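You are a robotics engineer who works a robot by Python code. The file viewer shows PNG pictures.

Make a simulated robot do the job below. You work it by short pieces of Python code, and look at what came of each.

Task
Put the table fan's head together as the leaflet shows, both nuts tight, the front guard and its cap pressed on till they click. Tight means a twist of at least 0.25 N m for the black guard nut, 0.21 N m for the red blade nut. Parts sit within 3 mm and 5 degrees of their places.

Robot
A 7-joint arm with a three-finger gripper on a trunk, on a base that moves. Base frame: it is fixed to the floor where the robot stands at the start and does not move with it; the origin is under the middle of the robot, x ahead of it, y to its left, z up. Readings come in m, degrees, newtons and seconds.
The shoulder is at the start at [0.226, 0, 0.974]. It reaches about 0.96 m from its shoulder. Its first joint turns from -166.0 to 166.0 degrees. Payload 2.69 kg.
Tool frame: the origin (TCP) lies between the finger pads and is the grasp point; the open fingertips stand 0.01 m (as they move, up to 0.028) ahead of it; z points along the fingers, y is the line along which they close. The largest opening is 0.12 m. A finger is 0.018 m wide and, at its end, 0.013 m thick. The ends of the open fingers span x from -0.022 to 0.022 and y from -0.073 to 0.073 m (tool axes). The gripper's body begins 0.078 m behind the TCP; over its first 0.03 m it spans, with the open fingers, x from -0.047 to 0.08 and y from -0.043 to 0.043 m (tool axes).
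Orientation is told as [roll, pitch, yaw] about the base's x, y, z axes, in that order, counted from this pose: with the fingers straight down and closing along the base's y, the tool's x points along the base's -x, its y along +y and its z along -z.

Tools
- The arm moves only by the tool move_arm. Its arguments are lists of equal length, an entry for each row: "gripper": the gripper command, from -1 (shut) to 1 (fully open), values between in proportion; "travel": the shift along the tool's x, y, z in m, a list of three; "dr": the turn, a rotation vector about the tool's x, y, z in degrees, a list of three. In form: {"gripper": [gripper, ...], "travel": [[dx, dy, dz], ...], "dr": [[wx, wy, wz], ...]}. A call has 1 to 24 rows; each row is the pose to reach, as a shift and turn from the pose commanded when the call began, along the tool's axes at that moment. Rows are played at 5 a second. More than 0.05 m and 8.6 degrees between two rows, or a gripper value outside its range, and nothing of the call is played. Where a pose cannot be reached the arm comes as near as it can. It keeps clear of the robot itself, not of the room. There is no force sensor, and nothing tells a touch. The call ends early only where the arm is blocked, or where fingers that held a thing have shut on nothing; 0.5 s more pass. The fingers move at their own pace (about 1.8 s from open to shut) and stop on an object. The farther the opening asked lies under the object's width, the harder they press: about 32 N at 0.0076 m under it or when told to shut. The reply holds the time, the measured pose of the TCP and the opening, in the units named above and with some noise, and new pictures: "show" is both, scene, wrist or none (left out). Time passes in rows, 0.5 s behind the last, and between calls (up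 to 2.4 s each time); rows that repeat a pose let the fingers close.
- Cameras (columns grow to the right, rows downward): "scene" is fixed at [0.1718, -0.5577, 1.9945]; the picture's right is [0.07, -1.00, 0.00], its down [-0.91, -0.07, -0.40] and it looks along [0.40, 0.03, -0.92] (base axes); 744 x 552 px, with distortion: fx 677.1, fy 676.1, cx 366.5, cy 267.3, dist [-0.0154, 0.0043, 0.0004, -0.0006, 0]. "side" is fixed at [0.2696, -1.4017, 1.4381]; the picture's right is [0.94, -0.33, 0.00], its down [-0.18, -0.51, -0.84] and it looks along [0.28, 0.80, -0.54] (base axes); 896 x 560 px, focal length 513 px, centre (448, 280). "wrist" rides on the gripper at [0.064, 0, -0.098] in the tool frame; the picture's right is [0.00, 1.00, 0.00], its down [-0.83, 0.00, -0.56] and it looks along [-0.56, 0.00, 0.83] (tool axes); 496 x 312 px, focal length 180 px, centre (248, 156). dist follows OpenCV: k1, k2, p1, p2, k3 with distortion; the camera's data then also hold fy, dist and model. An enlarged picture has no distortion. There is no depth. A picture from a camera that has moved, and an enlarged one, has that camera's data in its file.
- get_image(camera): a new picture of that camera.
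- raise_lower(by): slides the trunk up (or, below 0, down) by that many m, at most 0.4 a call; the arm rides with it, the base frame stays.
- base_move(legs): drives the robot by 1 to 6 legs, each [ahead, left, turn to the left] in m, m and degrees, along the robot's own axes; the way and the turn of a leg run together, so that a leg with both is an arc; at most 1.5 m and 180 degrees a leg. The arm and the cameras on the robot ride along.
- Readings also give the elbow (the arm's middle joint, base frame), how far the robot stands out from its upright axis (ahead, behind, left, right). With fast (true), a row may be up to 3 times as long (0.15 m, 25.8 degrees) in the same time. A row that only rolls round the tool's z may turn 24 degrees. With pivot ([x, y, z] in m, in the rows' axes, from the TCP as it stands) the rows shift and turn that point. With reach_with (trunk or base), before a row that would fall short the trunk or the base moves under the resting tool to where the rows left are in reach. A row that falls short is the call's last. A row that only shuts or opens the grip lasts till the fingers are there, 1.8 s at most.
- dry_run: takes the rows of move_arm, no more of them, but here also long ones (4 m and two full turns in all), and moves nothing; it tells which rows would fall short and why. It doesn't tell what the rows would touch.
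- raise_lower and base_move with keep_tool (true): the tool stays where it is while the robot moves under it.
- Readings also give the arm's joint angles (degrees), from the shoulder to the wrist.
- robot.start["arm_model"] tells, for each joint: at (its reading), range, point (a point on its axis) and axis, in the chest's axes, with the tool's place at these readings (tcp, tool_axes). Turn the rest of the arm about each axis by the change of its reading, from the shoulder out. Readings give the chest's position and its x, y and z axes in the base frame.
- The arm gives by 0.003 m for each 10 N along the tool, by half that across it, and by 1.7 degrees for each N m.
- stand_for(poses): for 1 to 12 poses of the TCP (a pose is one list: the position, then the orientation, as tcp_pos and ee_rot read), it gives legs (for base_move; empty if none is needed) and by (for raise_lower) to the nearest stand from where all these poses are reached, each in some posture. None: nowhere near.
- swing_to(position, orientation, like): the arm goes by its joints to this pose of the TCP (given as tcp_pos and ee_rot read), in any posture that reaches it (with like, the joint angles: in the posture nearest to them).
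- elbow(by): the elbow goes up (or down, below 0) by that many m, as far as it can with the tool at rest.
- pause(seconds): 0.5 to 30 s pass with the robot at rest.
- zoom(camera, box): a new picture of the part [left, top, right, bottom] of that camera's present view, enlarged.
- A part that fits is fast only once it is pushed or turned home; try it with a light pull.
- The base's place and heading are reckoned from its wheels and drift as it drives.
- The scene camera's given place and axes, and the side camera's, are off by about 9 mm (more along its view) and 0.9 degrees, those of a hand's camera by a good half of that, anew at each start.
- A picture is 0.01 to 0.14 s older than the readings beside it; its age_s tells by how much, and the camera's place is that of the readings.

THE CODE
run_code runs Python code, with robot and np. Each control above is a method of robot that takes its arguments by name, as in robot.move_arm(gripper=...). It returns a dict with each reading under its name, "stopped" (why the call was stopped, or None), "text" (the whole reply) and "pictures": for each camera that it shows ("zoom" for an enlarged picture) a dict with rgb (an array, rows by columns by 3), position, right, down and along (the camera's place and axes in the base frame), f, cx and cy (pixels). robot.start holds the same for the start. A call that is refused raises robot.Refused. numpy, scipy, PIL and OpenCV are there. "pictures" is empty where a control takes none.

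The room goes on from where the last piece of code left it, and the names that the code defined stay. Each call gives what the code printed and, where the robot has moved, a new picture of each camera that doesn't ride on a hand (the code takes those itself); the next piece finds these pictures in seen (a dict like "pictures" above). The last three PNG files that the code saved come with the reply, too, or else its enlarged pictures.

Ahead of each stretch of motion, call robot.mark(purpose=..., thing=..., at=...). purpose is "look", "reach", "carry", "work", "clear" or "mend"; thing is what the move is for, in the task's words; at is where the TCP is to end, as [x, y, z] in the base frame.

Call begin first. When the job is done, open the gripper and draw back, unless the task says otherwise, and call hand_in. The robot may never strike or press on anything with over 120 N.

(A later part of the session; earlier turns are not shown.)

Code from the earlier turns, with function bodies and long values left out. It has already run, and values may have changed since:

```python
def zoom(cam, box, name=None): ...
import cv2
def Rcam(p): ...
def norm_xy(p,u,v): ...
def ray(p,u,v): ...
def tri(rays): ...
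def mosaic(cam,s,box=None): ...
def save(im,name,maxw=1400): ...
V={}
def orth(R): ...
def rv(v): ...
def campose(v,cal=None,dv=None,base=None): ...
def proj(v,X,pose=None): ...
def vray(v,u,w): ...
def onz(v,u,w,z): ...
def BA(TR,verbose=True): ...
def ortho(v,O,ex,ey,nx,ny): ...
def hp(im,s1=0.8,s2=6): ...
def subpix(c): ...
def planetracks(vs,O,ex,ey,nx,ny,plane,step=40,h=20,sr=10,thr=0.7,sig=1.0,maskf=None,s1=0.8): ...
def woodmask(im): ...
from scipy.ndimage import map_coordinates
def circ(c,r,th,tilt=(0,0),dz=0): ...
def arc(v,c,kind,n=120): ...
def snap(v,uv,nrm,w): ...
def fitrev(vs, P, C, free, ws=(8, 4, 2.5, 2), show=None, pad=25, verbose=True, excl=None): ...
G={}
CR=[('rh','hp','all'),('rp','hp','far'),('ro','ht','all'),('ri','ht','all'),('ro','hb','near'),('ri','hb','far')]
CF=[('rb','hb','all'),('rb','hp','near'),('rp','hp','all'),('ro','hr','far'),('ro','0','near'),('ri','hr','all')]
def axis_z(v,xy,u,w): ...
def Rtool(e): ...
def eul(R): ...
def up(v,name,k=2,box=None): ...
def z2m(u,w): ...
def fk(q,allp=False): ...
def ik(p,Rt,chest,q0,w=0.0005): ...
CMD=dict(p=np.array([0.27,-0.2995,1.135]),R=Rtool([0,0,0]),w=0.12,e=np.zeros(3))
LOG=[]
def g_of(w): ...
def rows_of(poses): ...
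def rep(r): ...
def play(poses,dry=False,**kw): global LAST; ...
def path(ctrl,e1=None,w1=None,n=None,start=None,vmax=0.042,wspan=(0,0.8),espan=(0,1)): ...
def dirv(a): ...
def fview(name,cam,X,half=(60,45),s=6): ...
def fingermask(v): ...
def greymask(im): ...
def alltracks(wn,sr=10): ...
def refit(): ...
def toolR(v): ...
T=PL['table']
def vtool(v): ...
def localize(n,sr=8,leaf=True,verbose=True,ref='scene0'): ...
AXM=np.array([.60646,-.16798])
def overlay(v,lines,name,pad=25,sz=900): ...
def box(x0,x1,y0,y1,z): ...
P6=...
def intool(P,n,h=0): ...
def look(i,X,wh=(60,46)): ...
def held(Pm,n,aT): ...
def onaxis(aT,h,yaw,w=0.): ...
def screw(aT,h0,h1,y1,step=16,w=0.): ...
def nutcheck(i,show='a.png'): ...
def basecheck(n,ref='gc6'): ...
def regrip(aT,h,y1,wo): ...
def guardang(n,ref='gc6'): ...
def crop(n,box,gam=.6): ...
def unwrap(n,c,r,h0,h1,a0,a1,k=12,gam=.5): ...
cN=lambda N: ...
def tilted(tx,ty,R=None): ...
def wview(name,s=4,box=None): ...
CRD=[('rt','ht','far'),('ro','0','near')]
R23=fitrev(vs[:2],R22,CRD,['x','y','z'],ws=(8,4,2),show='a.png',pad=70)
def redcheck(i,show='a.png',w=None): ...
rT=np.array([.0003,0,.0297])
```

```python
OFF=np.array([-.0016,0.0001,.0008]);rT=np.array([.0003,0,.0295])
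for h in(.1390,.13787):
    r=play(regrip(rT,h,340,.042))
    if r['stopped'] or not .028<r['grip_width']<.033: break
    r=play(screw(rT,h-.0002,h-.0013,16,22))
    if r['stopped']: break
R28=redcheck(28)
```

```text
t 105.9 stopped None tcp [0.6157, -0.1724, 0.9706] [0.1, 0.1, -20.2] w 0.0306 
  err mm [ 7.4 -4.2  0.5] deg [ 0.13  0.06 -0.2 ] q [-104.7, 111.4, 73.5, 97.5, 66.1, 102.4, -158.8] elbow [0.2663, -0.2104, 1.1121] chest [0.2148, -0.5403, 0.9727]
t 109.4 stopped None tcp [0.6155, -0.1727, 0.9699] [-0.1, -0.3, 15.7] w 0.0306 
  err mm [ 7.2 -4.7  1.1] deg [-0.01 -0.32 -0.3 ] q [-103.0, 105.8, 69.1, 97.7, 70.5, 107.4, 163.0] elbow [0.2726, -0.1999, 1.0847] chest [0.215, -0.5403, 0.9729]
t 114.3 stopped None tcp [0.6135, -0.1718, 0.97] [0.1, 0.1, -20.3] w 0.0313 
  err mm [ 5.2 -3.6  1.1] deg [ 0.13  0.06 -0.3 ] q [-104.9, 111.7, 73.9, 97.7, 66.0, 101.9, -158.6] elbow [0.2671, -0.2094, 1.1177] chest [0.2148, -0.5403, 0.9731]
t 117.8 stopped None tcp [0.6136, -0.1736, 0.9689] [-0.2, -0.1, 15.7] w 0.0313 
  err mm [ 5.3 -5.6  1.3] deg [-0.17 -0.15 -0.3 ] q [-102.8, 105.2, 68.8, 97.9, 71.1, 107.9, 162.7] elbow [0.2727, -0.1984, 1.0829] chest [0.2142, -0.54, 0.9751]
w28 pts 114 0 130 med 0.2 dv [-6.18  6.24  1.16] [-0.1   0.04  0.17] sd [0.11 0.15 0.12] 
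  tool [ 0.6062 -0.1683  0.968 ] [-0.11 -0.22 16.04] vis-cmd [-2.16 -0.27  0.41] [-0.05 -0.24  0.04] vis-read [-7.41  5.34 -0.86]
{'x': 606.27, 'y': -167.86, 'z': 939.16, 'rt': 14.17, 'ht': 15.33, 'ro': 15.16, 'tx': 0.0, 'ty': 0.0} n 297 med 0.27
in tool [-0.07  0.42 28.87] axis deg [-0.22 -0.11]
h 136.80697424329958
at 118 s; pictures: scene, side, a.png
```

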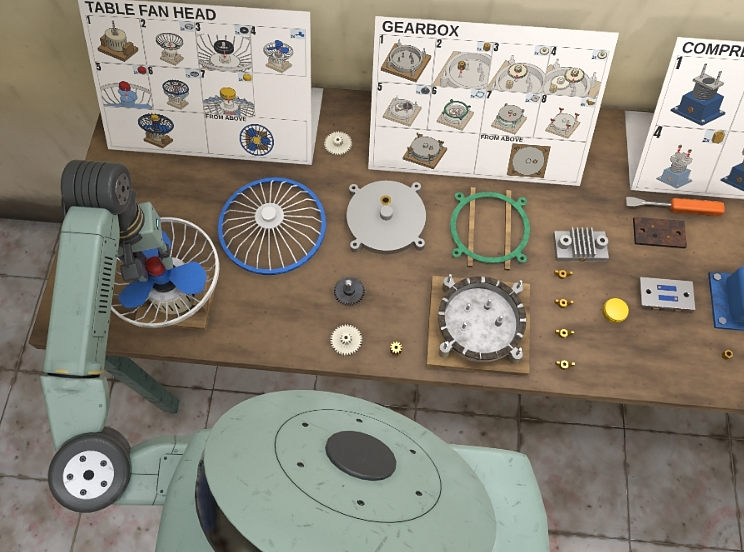

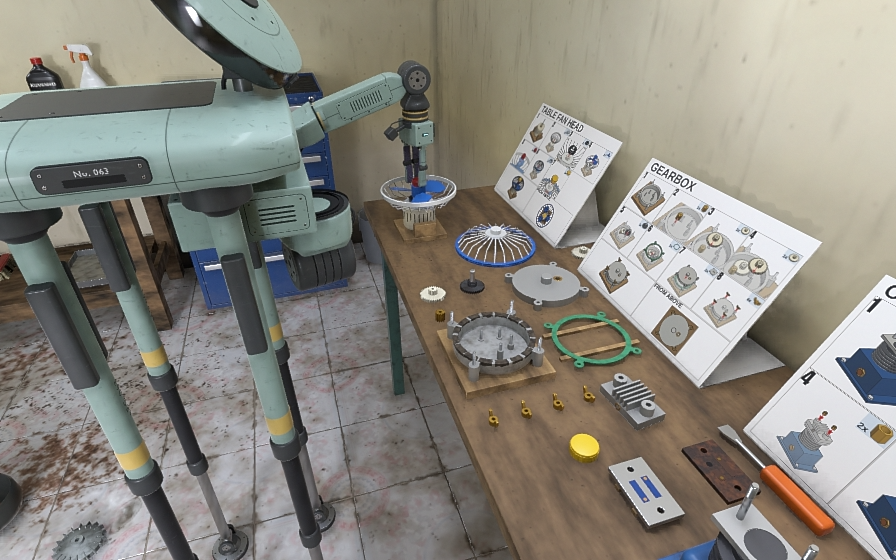

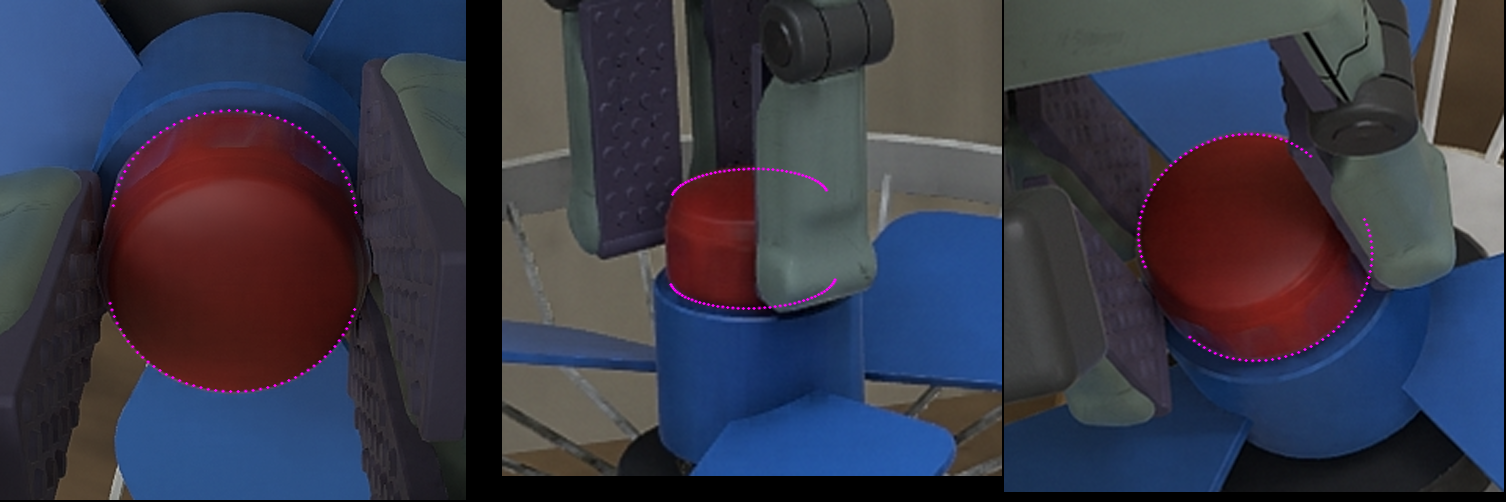

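```python
OFF=np.array([-.0017,0.0,.0005]);rT=np.array([.0002,0,.0295])
r=play(regrip(rT,.1368,232,.042))
r=play([onaxis(rT,.1366-.0005*s,232-150*s) for s in(.14,.28,.42,.56,.7,.82,.92,1)])
V['scene1']=mosaic('scene',4,[20,60,744,420])
R29=redcheck(29)
```

```text
t 121.9 stopped None tcp [0.6138, -0.1716, 0.9695] [-0.2, 0.2, -128.4] w 0.0313 
  err mm [ 5.8 -3.5  1.3] deg [ 0.28  0.03 -0.4 ] q [-105.1, 111.7, 74.0, 97.9, 66.0, 101.7, -50.5] elbow [0.2634, -0.2128, 1.1173] chest [0.2142, -0.5401, 0.9746]
t 123.9 stopped None tcp [0.6157, -0.1709, 0.968] [-0.1, -0.4, 82.1] w 0.0313 
  err mm [ 7.5 -3.1  0.5] deg [ 0.38 -0.15  0.1 ] q [-103.7, 107.7, 71.0, 97.8, 69.4, 105.2, 97.4] elbow [0.2687, -0.2033, 1.0949] chest [0.2144, -0.5399, 0.9754]
w29 pts 50 0 58 med 0.2 dv [-7.73  4.94  0.65] [-0.02  0.09  0.36] sd [0.19 0.32 0.67] 
  tool [ 0.6071 -0.1673  0.9686] [-8.000e-02 -5.200e-01  8.249e+01] vis-cmd [-1.07  0.5   1.16] [ 0.51 -0.15  0.49] vis-read [-8.59  3.62  0.61]
{'x': 606.58, 'y': -168.41, 'z': 938.92, 'rt': 14.17, 'ht': 15.33, 'ro': 15.16, 'tx': 0.0, 'ty': 0.0} n 309 med 0.27
in tool [ 1.45  0.43 29.68] axis deg [-0.52 -0.08]
h 136.57081686096083
at 124 s; pictures: scene, side, a.png
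```

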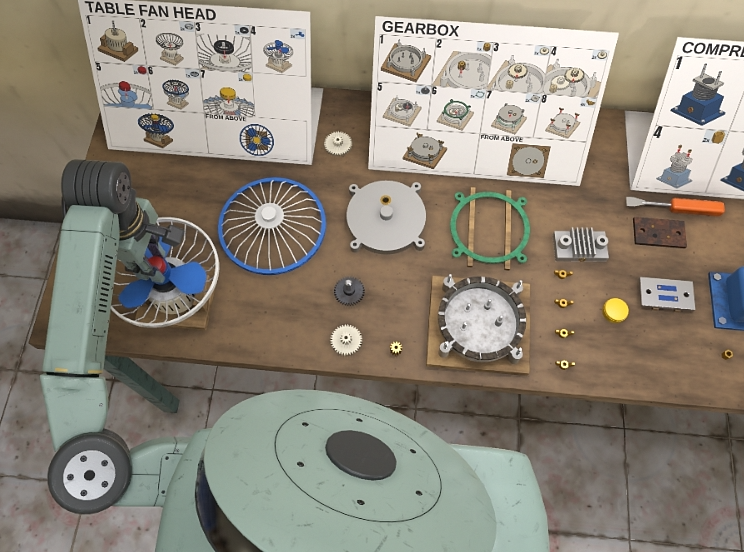

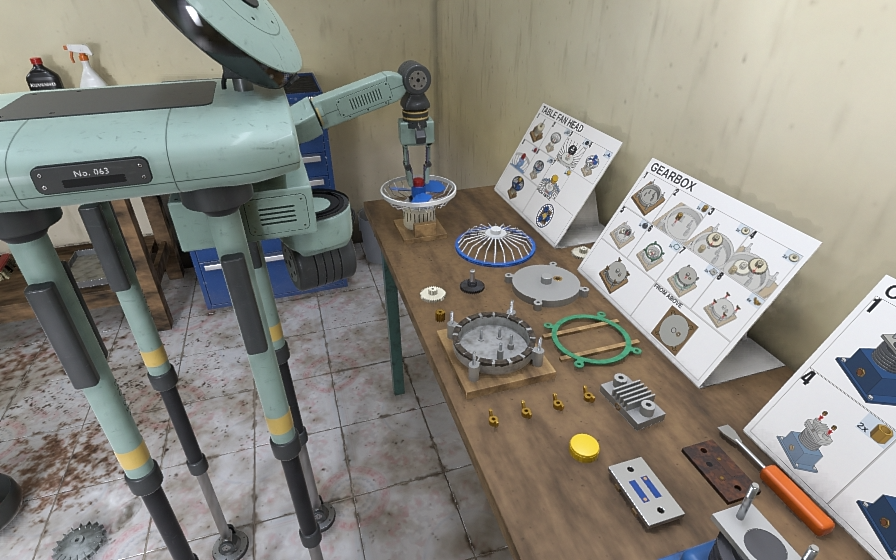

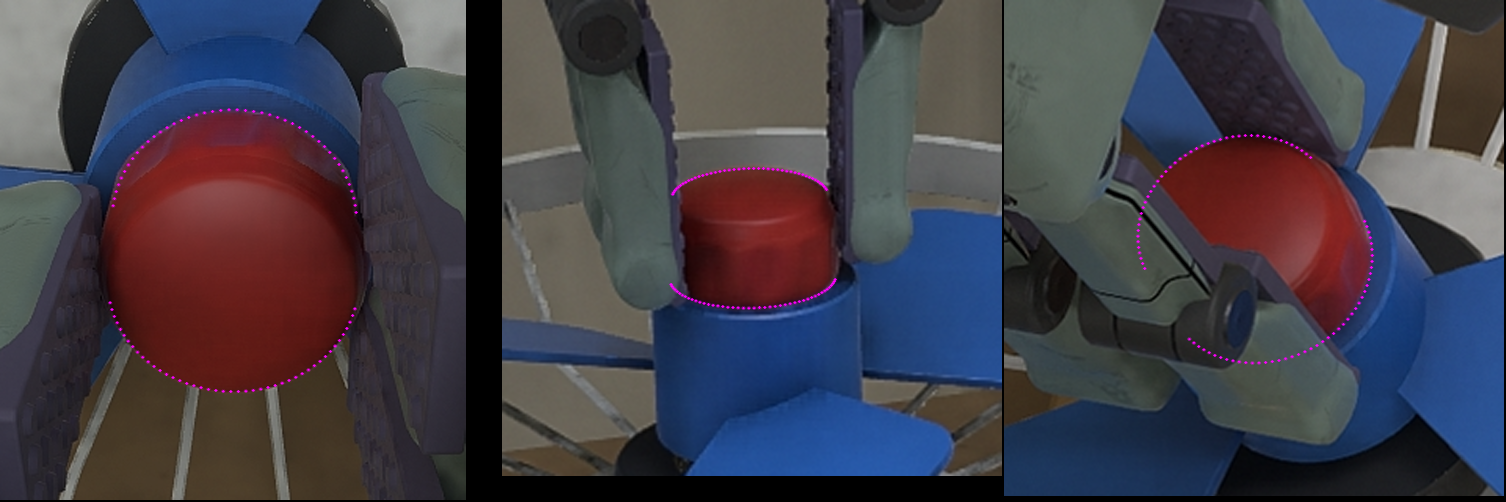

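```python
r=play([onaxis(rT,.1361,y) for y in(78,74,70)])
R30=redcheck(30)
save(np.vstack([unwrap(n,[*AXM,T+.1362],.0154,-.003,.018,190,310,gam=.6) for n in('gs29','gs30','gc29','gc30')]+[unwrap(n,cN(R),.0154,-.003,.018,190,310,gam=.6) for n,R in(('w29',R29),('w30',R30))]),'b.png',1600)
fview('gcb','scene',[*AXM,T+.06],(75,70),5);basecheck('gcb')
for c_,r_ in LOG[-14:]:
    q=np.array(r_['joint angles']);Rq=fk(q)[1];print(round(c_['e'][2]),'read',round((r_['ee_rot'][2]-c_['e'][2]+180)%360-180,2),'fk',round((eul(Rq)[2]-c_['e'][2]+180)%360-180,2))
```

```text
t 124.9 stopped None tcp [0.6155, -0.1733, 0.9685] [-0.2, -0.3, 70.1] w 0.0309 
  err mm [ 7.3 -5.5  1. ] deg [ 0.21 -0.29  0.1 ] q [-103.1, 106.4, 69.8, 97.9, 70.5, 106.6, 108.8] elbow [0.2701, -0.1991, 1.0886] chest [0.2143, -0.5399, 0.9754]
w30 pts 48 0 68 med 0.12 dv [-8.11  6.5   1.58] [-0.08 -0.04  0.28] sd [0.16 0.32 0.51] 
  tool [ 0.607  -0.1678  0.9682] [-0.13 -0.37 70.41] vis-cmd [-1.23 -0.02  0.76] [ 0.3  -0.25  0.41] vis-read [-8.51  5.49 -0.29]
{'x': 606.35, 'y': -168.33, 'z': 938.86, 'rt': 14.17, 'ht': 15.33, 'ro': 15.16, 'tx': 0.0, 'ty': 0.0} n 326 med 0.28
in tool [ 0.89  0.5  29.35] axis deg [-0.37 -0.13]
h 136.50321923734276
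cradle shift mm [(0.0, 0.3, 0.93), (0.0, 0.0, 0.97), (0.0, 0.0, 0.78)]
220 read -0.3 fk 0.1
220 read -0.3 fk 0.17
336 read -0.4 fk 0.04
336 read -0.3 fk 0.09
16 read -0.2 fk 0.19
340 read 0.0 fk 0.47
16 read 0.0 fk 0.51
340 read -0.2 fk 0.23
16 read -0.3 fk 0.28
340 read -0.3 fk 0.18
16 read -0.3 fk 0.31
232 read -0.4 fk 0.13
82 read 0.1 fk 0.72
70 read 0.1 fk 0.59
at 125 s; pictures: scene, side, a.png, b.png
```

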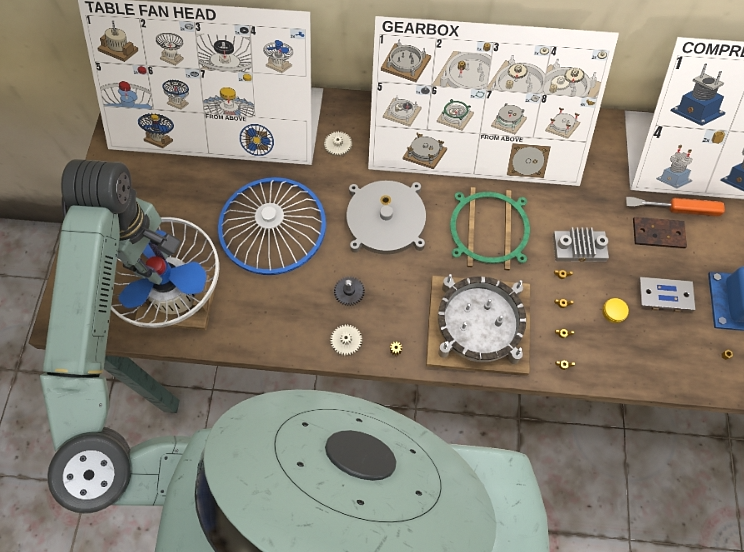

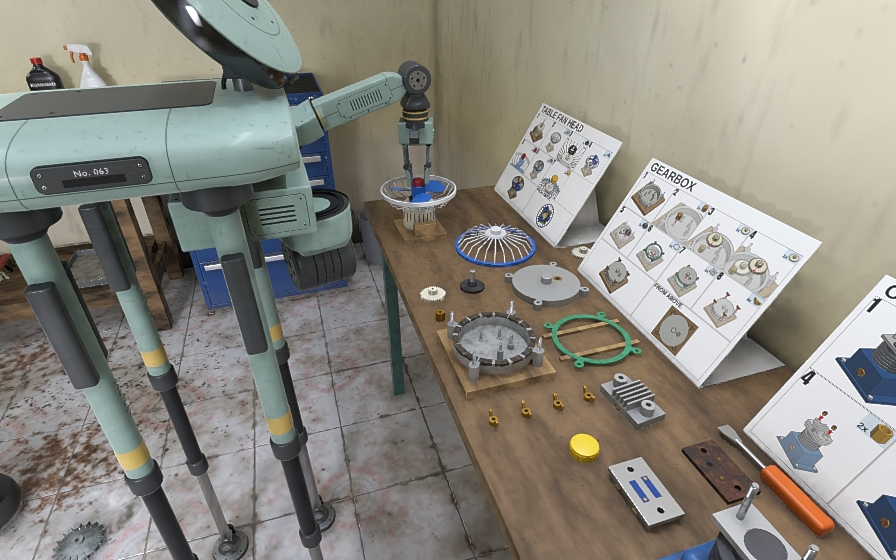

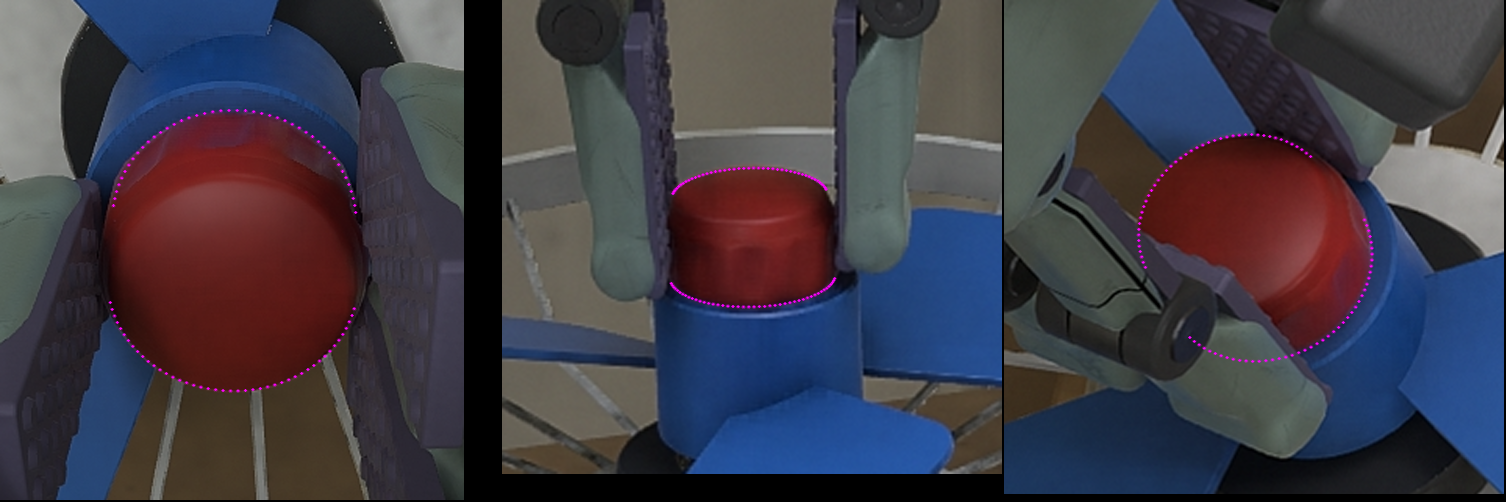

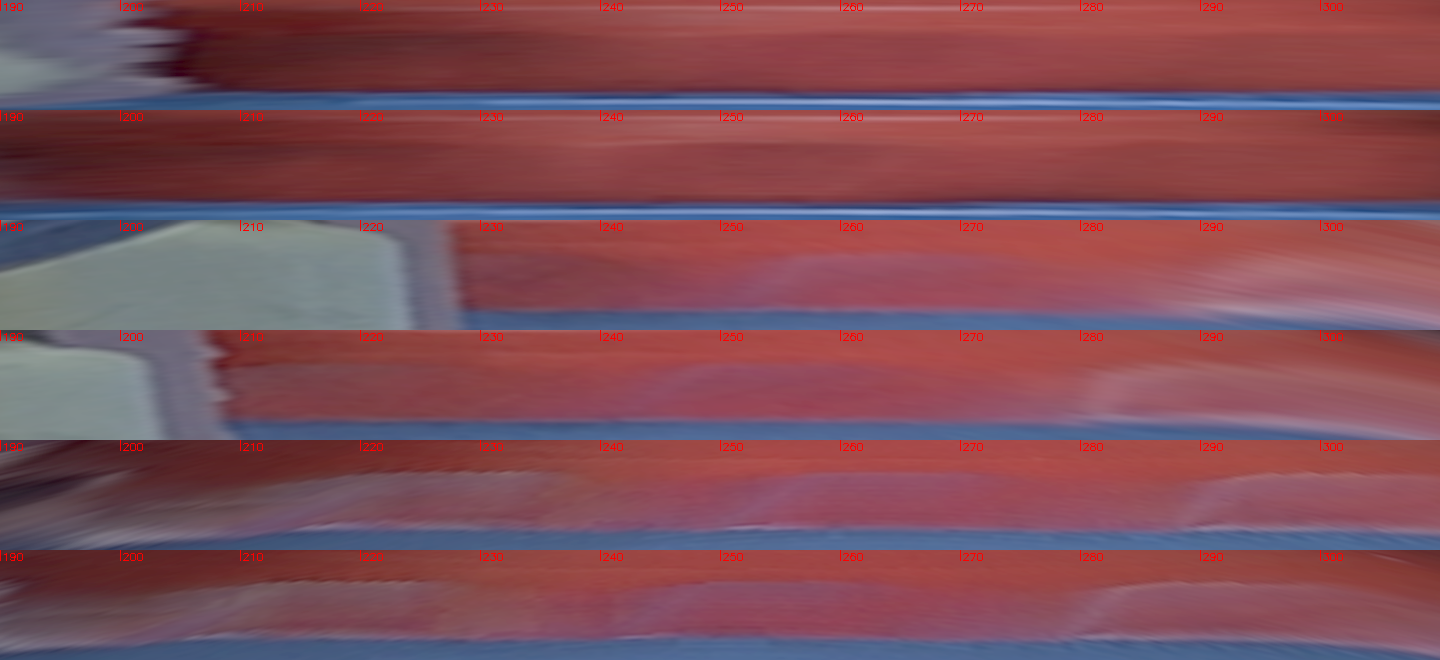

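```python
r=play([onaxis(rT,.1361,y) for y in(66,62,58)])
R31=redcheck(31)
save(np.vstack([unwrap(n,[*AXM,T+.1362],.0154,-.003,.018,190,310,gam=.6) for n in('gc29','gc30','gc31')]+[unwrap(n,cN(R),.0154,-.003,.018,190,310,gam=.6) for n,R in(('w29',R29),('w30',R30),('w31',R31))]),'b.png',1600)
def lags(k):
  for c_,r_ in LOG[-k:]:
    q=np.array(r_['joint angles']);Rq=fk(q)[1];print(round(c_['e'][2]),'read',round((r_['ee_rot'][2]-c_['e'][2]+180)%360-180,2),'fk',round((eul(Rq)[2]-c_['e'][2]+180)%360-180,2))
lags(3)
```

```text
t 125.9 stopped None tcp [0.6151, -0.1737, 0.9685] [-0.1, -0.2, 58.3] w 0.0309 
  err mm [ 6.8 -5.9  1. ] deg [ 0.12 -0.19  0.3 ] q [-103.8, 108.1, 71.3, 97.9, 68.9, 105.0, 121.3] elbow [0.2697, -0.2061, 1.097] chest [0.2142, -0.5402, 0.9755]
w31 pts 41 0 65 med 0.14 dv [-8.06  6.13 -0.02] [-0.16  0.04  0.22] sd [0.17 0.39 0.56] 
  tool [ 0.6066 -0.1679  0.9681] [-1.00e-02 -2.30e-01  5.86e+01] vis-cmd [-1.69 -0.05  0.6 ] [ 0.19 -0.13  0.6 ] vis-read [-8.52  5.84 -0.44]
{'x': 606.23, 'y': -167.98, 'z': 938.8, 'rt': 14.17, 'ht': 15.33, 'ro': 15.16, 'tx': 0.0, 'ty': 0.0} n 338 med 0.31
in tool [ 0.4   0.24 29.25] axis deg [-0.23 -0.01]
h 136.4487680711921
82 read 0.1 fk 0.72
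70 read 0.1 fk 0.59
58 read 0.3 fk 0.79
at 126 s; pictures: scene, side, a.png, b.png
```

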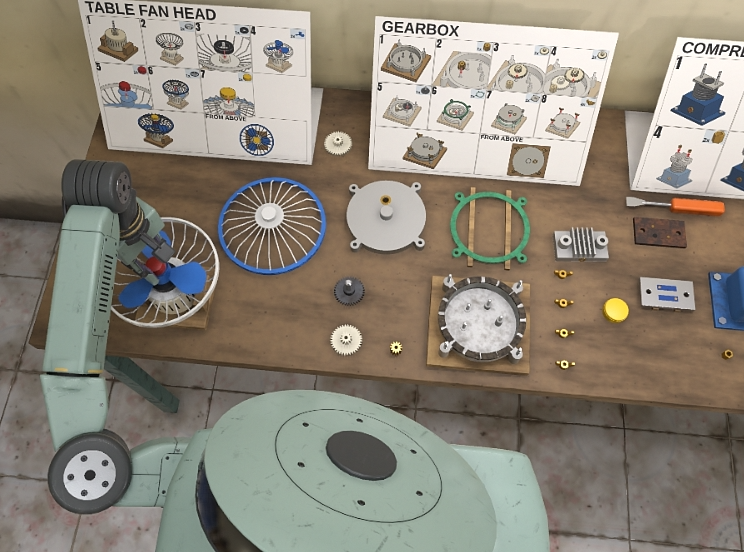

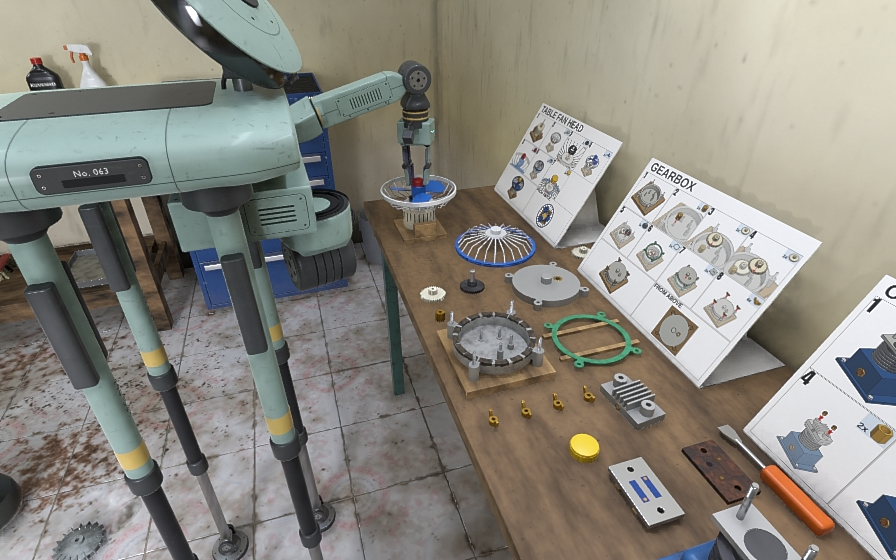

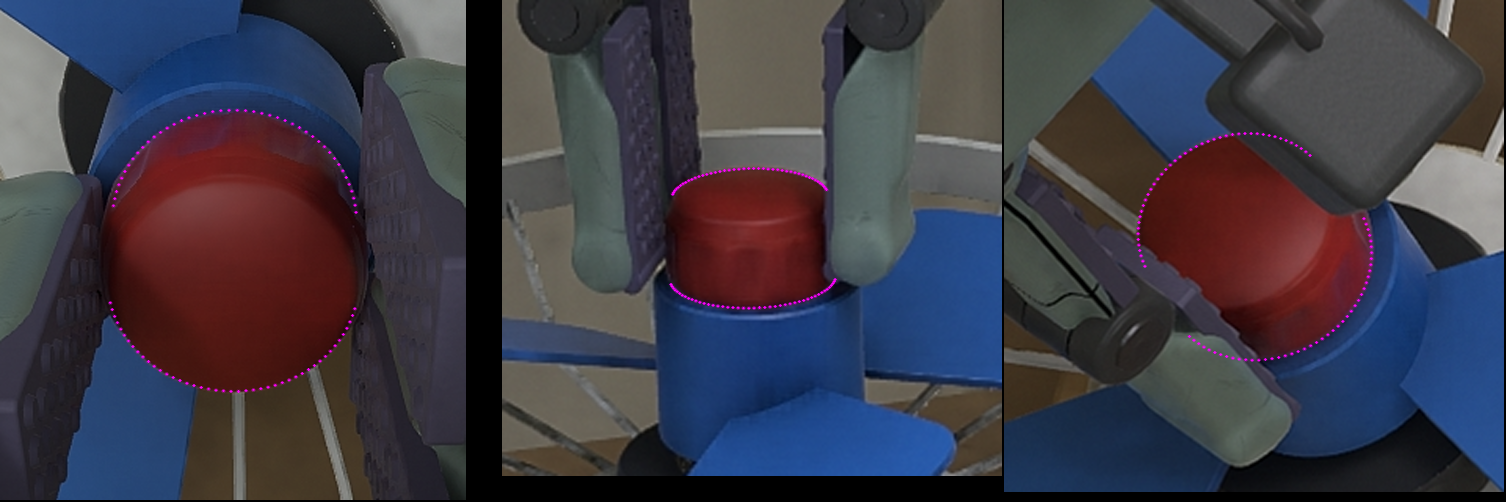

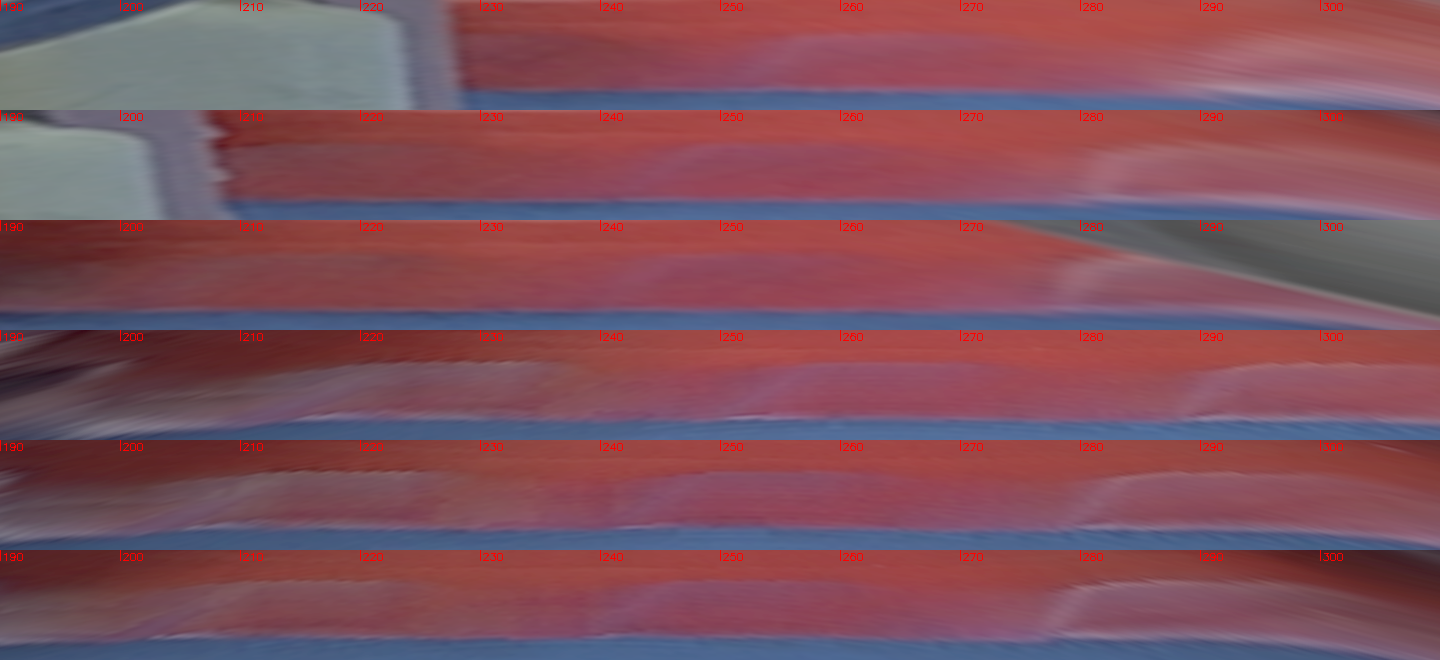

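```python
c=CMD['p'].copy();e=CMD['e'].copy()
robot.mark(purpose='clear',thing='red blade nut',at=(c+[0,0,.04]).tolist())
r=play([(c,e,.044)]);lags(2)
wview('w32');localize('w32')
fview('fc','scene',[.765,-.3235,T+.02],(62,55));fview('fs','side',[.765,-.3235,T+.02],(60,46))
F=G['front']=fitrev(['fc','fs'],G['front'],CF,['x','y'],ws=(3,2))
def polyphase(n,c,r,kind):
    v=V[n];th=arc(v,c,kind,1600);uv=proj(v,circ(c,r,th));d=proj(v,circ(c,r+.001,th))-uv;L=np.linalg.norm(d,axis=1)
    q,ok=snap(v,uv,d/L[:,None],2.5);off=((q-uv)*d).sum(1)/L**2;off=off[ok]-np.polyval(np.polyfit(th[ok],off[ok],3),th[ok]);out=[]
    for N in(20,24,28,30,32,36,40,48):
        z=(off*np.exp(1j*N*th[ok])).mean()*2;out.append((N,round(abs(z),3),round(np.degrees(np.angle(z))/N,1)))
    print(n,[tuple(map(float,o)) for o in sorted(out,key=lambda o:-o[1])[:2]])
polyphase('fc',[F['x'],F['y'],T+F['hr']],F['ro'],'far');polyphase('gc6',[P6['x'],P6['y'],P6['z']+P6['ht']],P6['ro'],'far')
th=np.radians(np.arange(0,360,.1));v=V['fc'];I=cv2.cvtColor(v['rgb'],cv2.COLOR_RGB2GRAY).astype(np.float32)
uv=proj(v,circ([F['x'],F['y'],T+.0405],.034,th))-.5;s=map_coordinates(I,[uv[:,1],uv[:,0]],order=1);print('front wires',np.degrees(np.angle((s*np.exp(24j*th)).sum()))/24)
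guardang('gcb')
up(V['w1'],'a.png',2,[0,0,650,180]);up(V['fs'],'b.png',2)
```

```text
t 126.6 stopped None tcp [0.615, -0.1735, 0.9685] [0.0, -0.2, 57.7] w 0.0441 
  err mm [ 6.7 -5.7  1. ] deg [ 0.17 -0.11 -0.3 ] q [-103.7, 108.0, 71.2, 97.9, 69.0, 105.0, 121.8] elbow [0.2697, -0.2061, 1.097] chest [0.2142, -0.54, 0.9755]
58 read 0.3 fk 0.79
58 read -0.3 fk 0.19
w32 pts 42 0 62 med 0.14 dv [-7.9   6.88  0.67] [-0.06 -0.05  0.27] sd [0.18 0.43 0.64] 
  tool [ 0.6065 -0.168   0.9684] [ 5.000e-02 -2.900e-01  5.803e+01] vis-cmd [-1.74 -0.19  0.91] [ 0.27 -0.12  0.03] vis-read [-8.47  5.5  -0.13]
{'x': 765.42, 'y': -323.56, 'z': 802.35, 'rb': 14.05, 'hb': 53.95, 'rp': 27.03, 'hp': 43.12, 'ro': 103.58, 'ri': 95.75, 'hr': 9.09, 'tx': 0.0, 'ty': 0.0} n 995 med 0.22
fc [(48.0, 0.083, -1.7), (24.0, 0.017, 6.5)]
gc6 [(48.0, 0.068, -0.8), (40.0, 0.03, 4.3)]
front wires 5.831592913534037
guard wire phase [-0.9  -1.22]
at 127 s; pictures: scene, side, a.png, b.png
```

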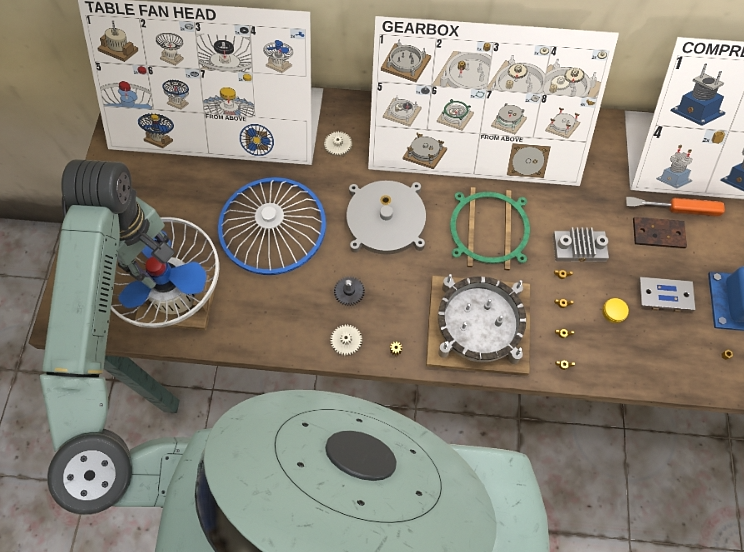

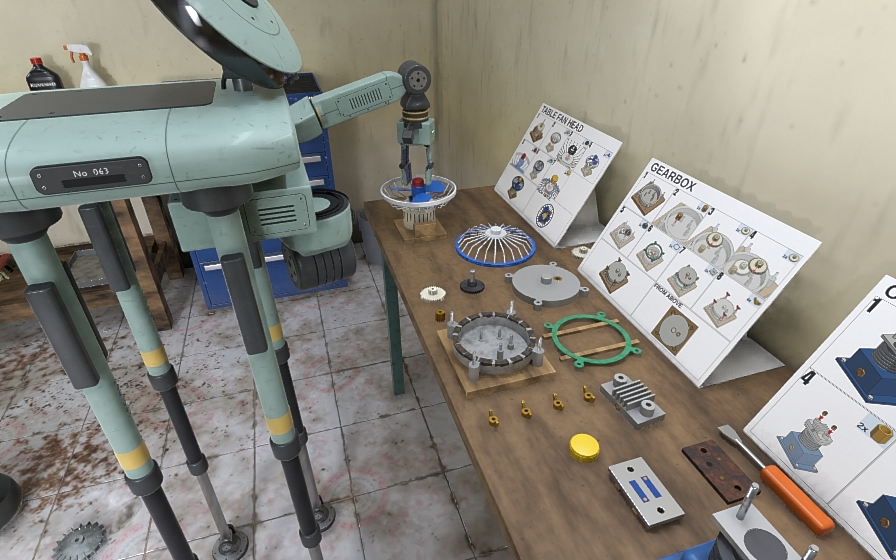

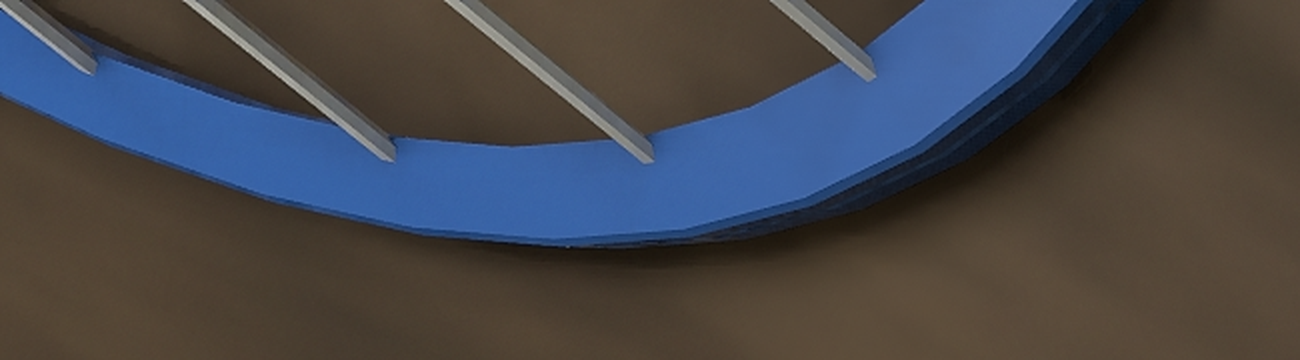

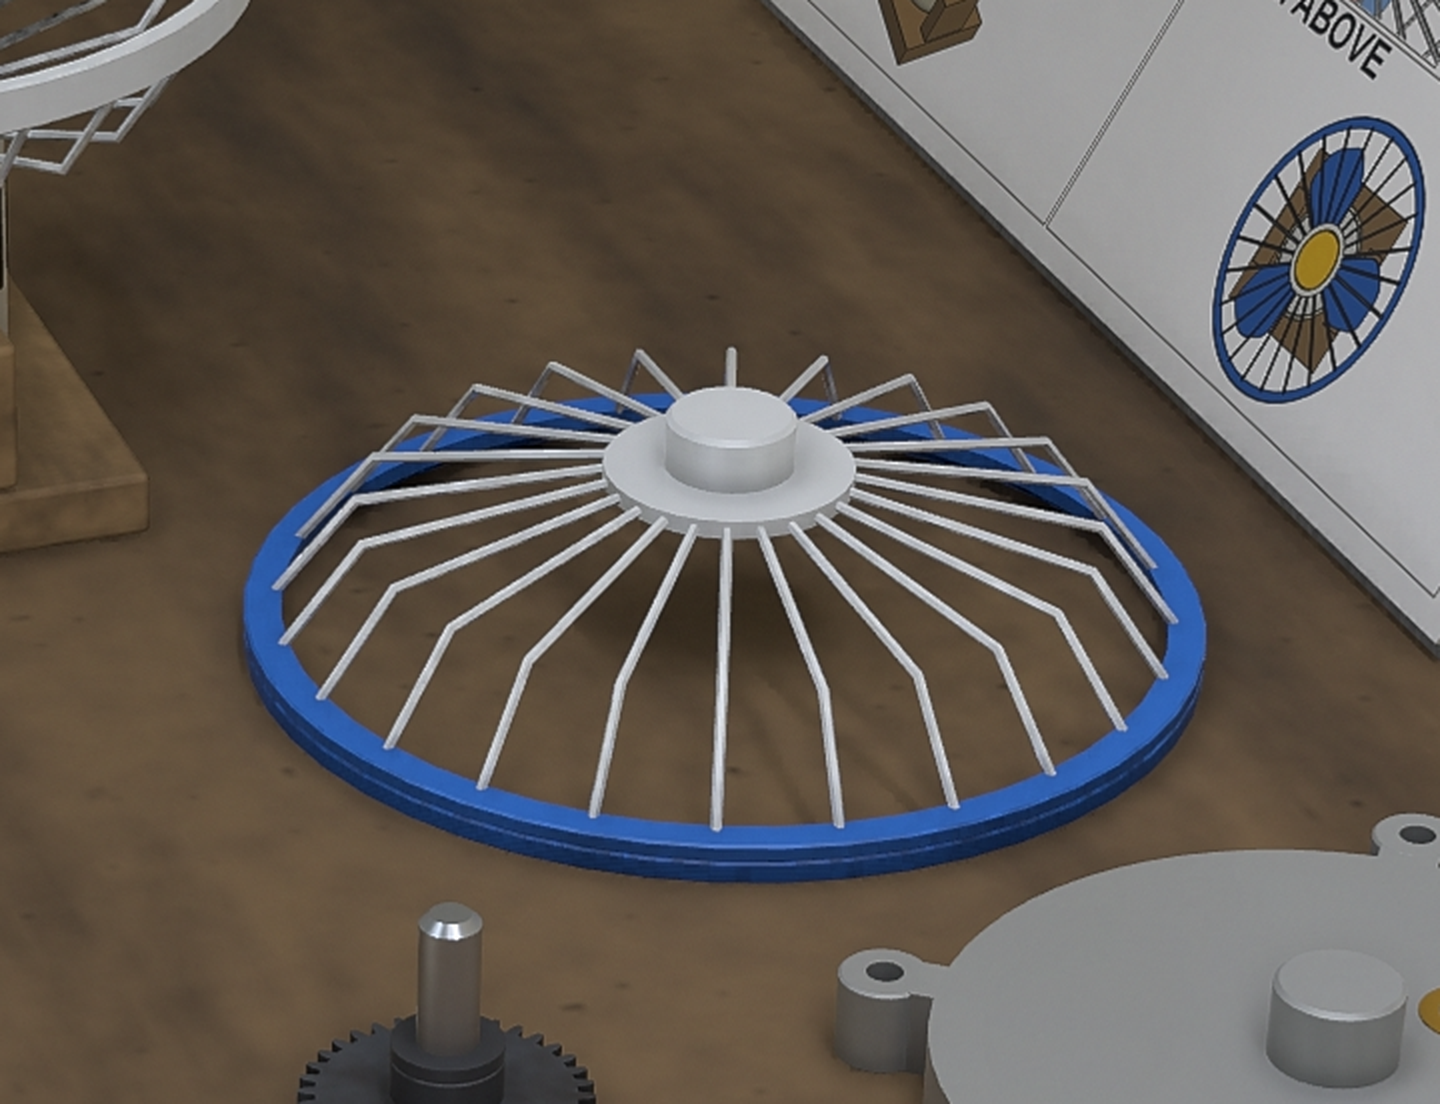

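```python
OFF=np.array([-.0012,0,.0004])
fg=np.array([F['x'],F['y'],T+.0431+.0283])-OFF;c=CMD['p'].copy()
Pp=path([c+[0,0,.035],c+[.01,-.01,.05],[fg[0],fg[1],1.02],fg+[0,0,.022]],[0,0,50],.046,vmax=.034)
for p,ee,_ in Pp: print((p-[0,0,.028]).round(3),round(np.linalg.norm(p[:2]-AXM),3))
r=play(Pp,dry=True)
if 'every row is in reach' in r['text']:
    robot.mark(purpose='reach',thing='front guard',at=fg.tolist())
    play(Pp)
    wview('w33');localize('w33')
    F33=fitrev(['w33'],F,CF,['x','y','z'],ws=(6,3,2),show='a.png');a=intool(F33,'w33',.0431)
    fview('mc','scene',[*AXM,T+.11],(75,70),5);fview('ms','side',[*AXM,T+.11],(60,46))
    P33=fitrev(['mc','ms'],P6,CR[2:],['x','y','z','tx','ty'],ws=(3,2))
```

```text
[ 0.608 -0.168  0.948] 0.002
[ 0.609 -0.169  0.966] 0.003
[ 0.622 -0.181  0.986] 0.02
[ 0.644 -0.203  0.989] 0.051
[ 0.666 -0.225  0.99 ] 0.082
[ 0.688 -0.247  0.991] 0.114
[ 0.711 -0.269  0.989] 0.145
[ 0.732 -0.289  0.979] 0.174
[ 0.749 -0.306  0.959] 0.198
[ 0.76  -0.317  0.932] 0.214
[ 0.765 -0.322  0.905] 0.221
[ 0.766 -0.323  0.885] 0.223
[ 0.767 -0.324  0.872] 0.223
[ 0.767 -0.324  0.867] 0.223
14 rows every row is in reach
t 129.8 stopped None tcp [0.7721, -0.3285, 0.895] [0.0, -0.1, 50.1] w 0.0469 
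  err mm [ 5.5 -4.9 -0.4] deg [ 0.08 -0.06  0.1 ] q [-76.1, 105.0, 79.8, 97.4, 73.7, 97.8, 105.7] elbow [0.4351, -0.2129, 1.0754] chest [0.2138, -0.5398, 0.9734]
w33 pts 153 0 159 med 0.21 dv [-7.04  7.09  0.25] [-0.01 -0.03  0.24] sd [0.04 0.03 0.03] 
  tool [ 0.7656 -0.3232  0.896 ] [-1.000e-02 -1.400e-01  5.036e+01] vis-cmd [-1.03  0.39  0.6 ] [ 0.11 -0.1   0.36] vis-read [-6.51  5.33  0.95]
{'x': 765.37, 'y': -323.47, 'z': 802.25, 'rb': 14.05, 'hb': 53.95, 'rp': 27.03, 'hp': 43.12, 'ro': 103.58, 'ri': 95.75, 'hr': 9.09, 'tx': 0.0, 'ty': 0.0} n 396 med 0.36
in tool [ 5.00e-01 -1.00e-02  5.06e+01] axis deg [-0.14 -0.01]
{'x': 606.94, 'y': -168.36, 'z': 887.53, 'rh': 15.51, 'rp': 40.59, 'hp': 3.13, 'ro': 99.87, 'ri': 95.89, 'ht': 42.38, 'hb': 32.32, 'tx': -0.04, 'ty': 0.01} n 640 med 0.29
at 130 s; pictures: scene, side, a.png
```

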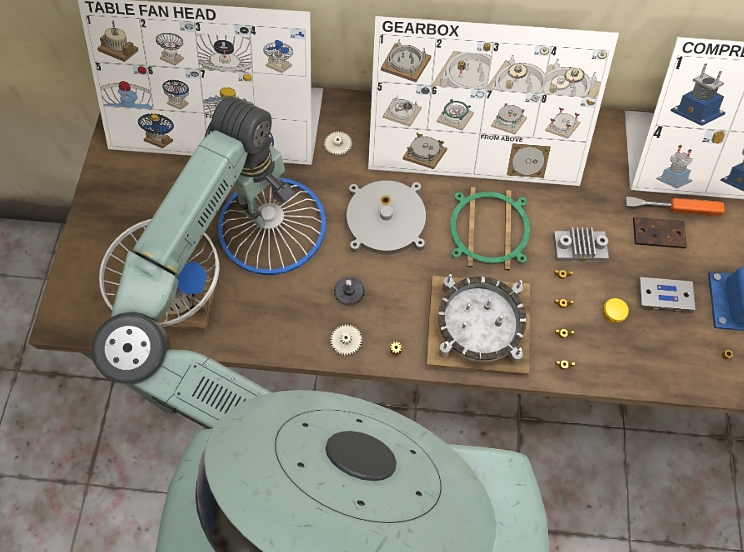

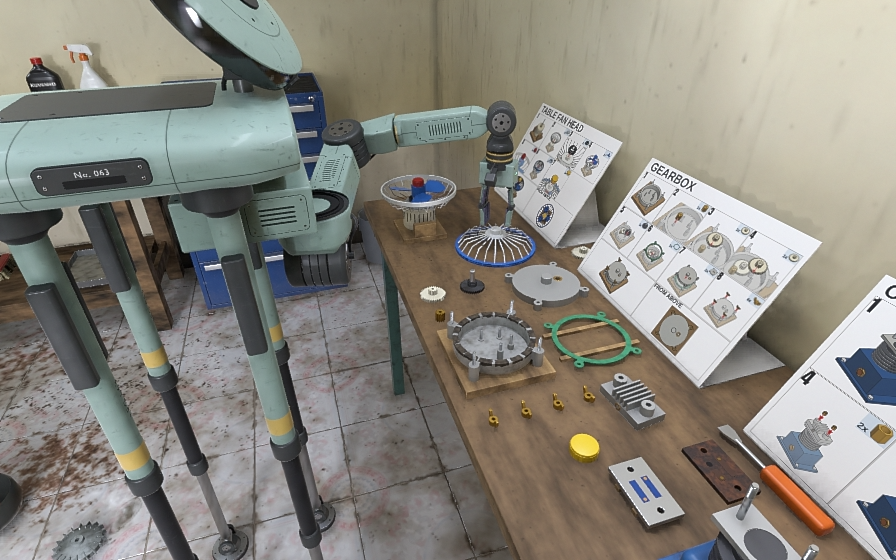

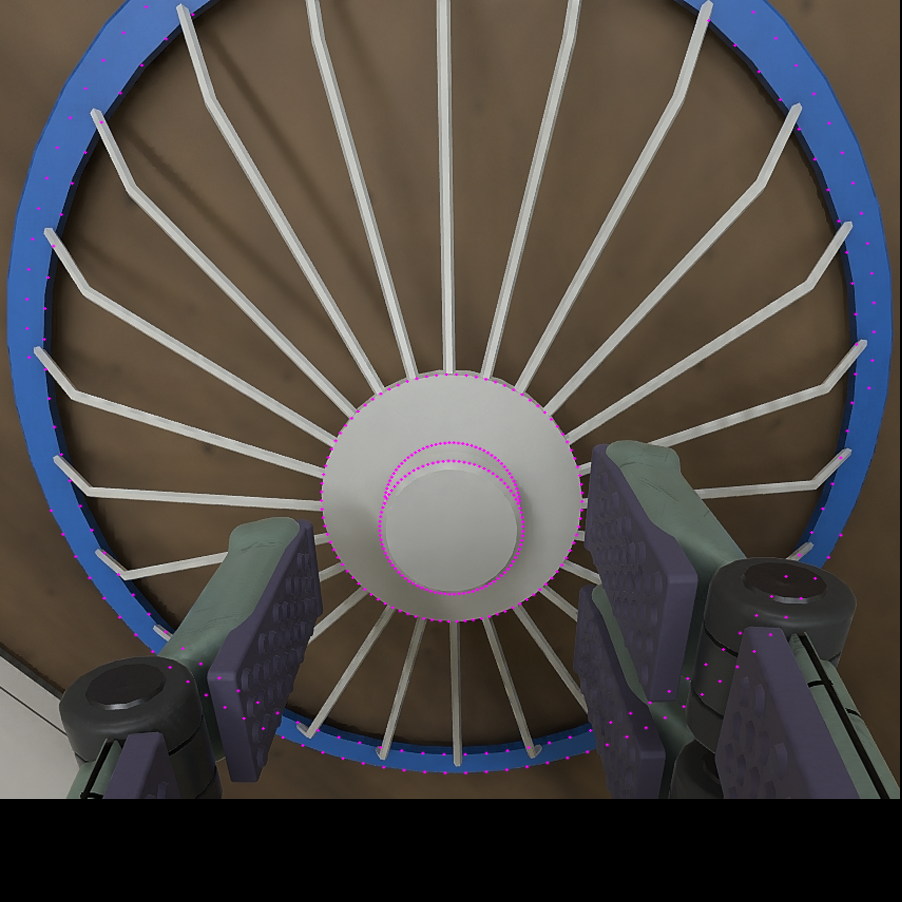

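```python
e=[0,0,50];tg=CMD['p']+CMD['R']@np.array([.0004,0,.0229])
Pp=path([tg],e,.04,n=4);Pp.append((tg,e,0.))
r=play(Pp)
wview('w34');localize('w34')
F34=fitrev(['w34'],F,CF,['x','y','z'],ws=(6,3,2));fT=intool(F34,'w34')
if .025<r['grip_width']<.030:
    RC=np.array([P33['x'],P33['y']]);ZR=P33['z']+P33['ht']
    OFF=np.array([-.0016,0,.0005]);e=[0,0,58.3];c=CMD['p'].copy()
    tg=np.array([*RC,ZR+.006])-Rtool(e)@fT-OFF
    Pp=path([c+[0,0,.10],c+[-.002,.002,.185],tg+[0,0,.052],tg+[0,0,.03],tg],e,vmax=.028,espan=(.3,.8))
    for p,ee,_ in Pp: print(round((p[2]-tg[2])*1e3+6),round(np.linalg.norm(p[:2]-tg[:2])*1e3))
    r=play(Pp,dry=True)
```

```text
t 131.8 stopped None tcp [0.7705, -0.3295, 0.8738] [0.0, 0.0, 49.8] w 0.0277 
  err mm [ 4.1 -5.6  1.3] deg [ 0.   0.  -0.2] q [-76.6, 103.3, 81.5, 99.1, 75.4, 96.1, 105.6] elbow [0.4347, -0.2088, 1.0629] chest [0.2138, -0.5398, 0.9734]
w34 pts 145 0 151 med 0.28 dv [-5.95  7.92  0.46] [-0.03 -0.03  0.22] sd [0.04 0.03 0.02] 
  tool [ 0.7645 -0.3236  0.8731] [-4.000e-02 -1.300e-01  4.988e+01] vis-cmd [-1.89  0.28  0.61] [ 0.07 -0.12 -0.12] vis-read [-6.02  5.91 -0.74]
{'x': 764.94, 'y': -323.06, 'z': 802.25, 'rb': 14.05, 'hb': 53.95, 'rp': 27.03, 'hp': 43.12, 'ro': 103.58, 'ri': 95.75, 'hr': 9.09, 'tx': 0.0, 'ty': 0.0} n 348 med 0.41
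in tool [-5.500e-01  4.000e-02  7.081e+01] axis deg [-0.13 -0.04]
-121 221
-105 221
-80 221
-53 221
-26 221
0 220
27 217
44 198
52 172
56 146
57 119
58 93
57 66
56 39
53 13
38 0
21 0
10 0
6 0
19 rows would fall short: row 12, 13, 14, 15 (row 12: the arm would meet the robot's body; short by 0.003 m and 0.0 degrees; another posture of the arm reaches the last pose; with reach_with the robot looks for a place from which the rows are in reach)
at 132 s; pictures: scene, side, 1178_zoom.png, 1179_zoom.png, 1180_zoom.png
```

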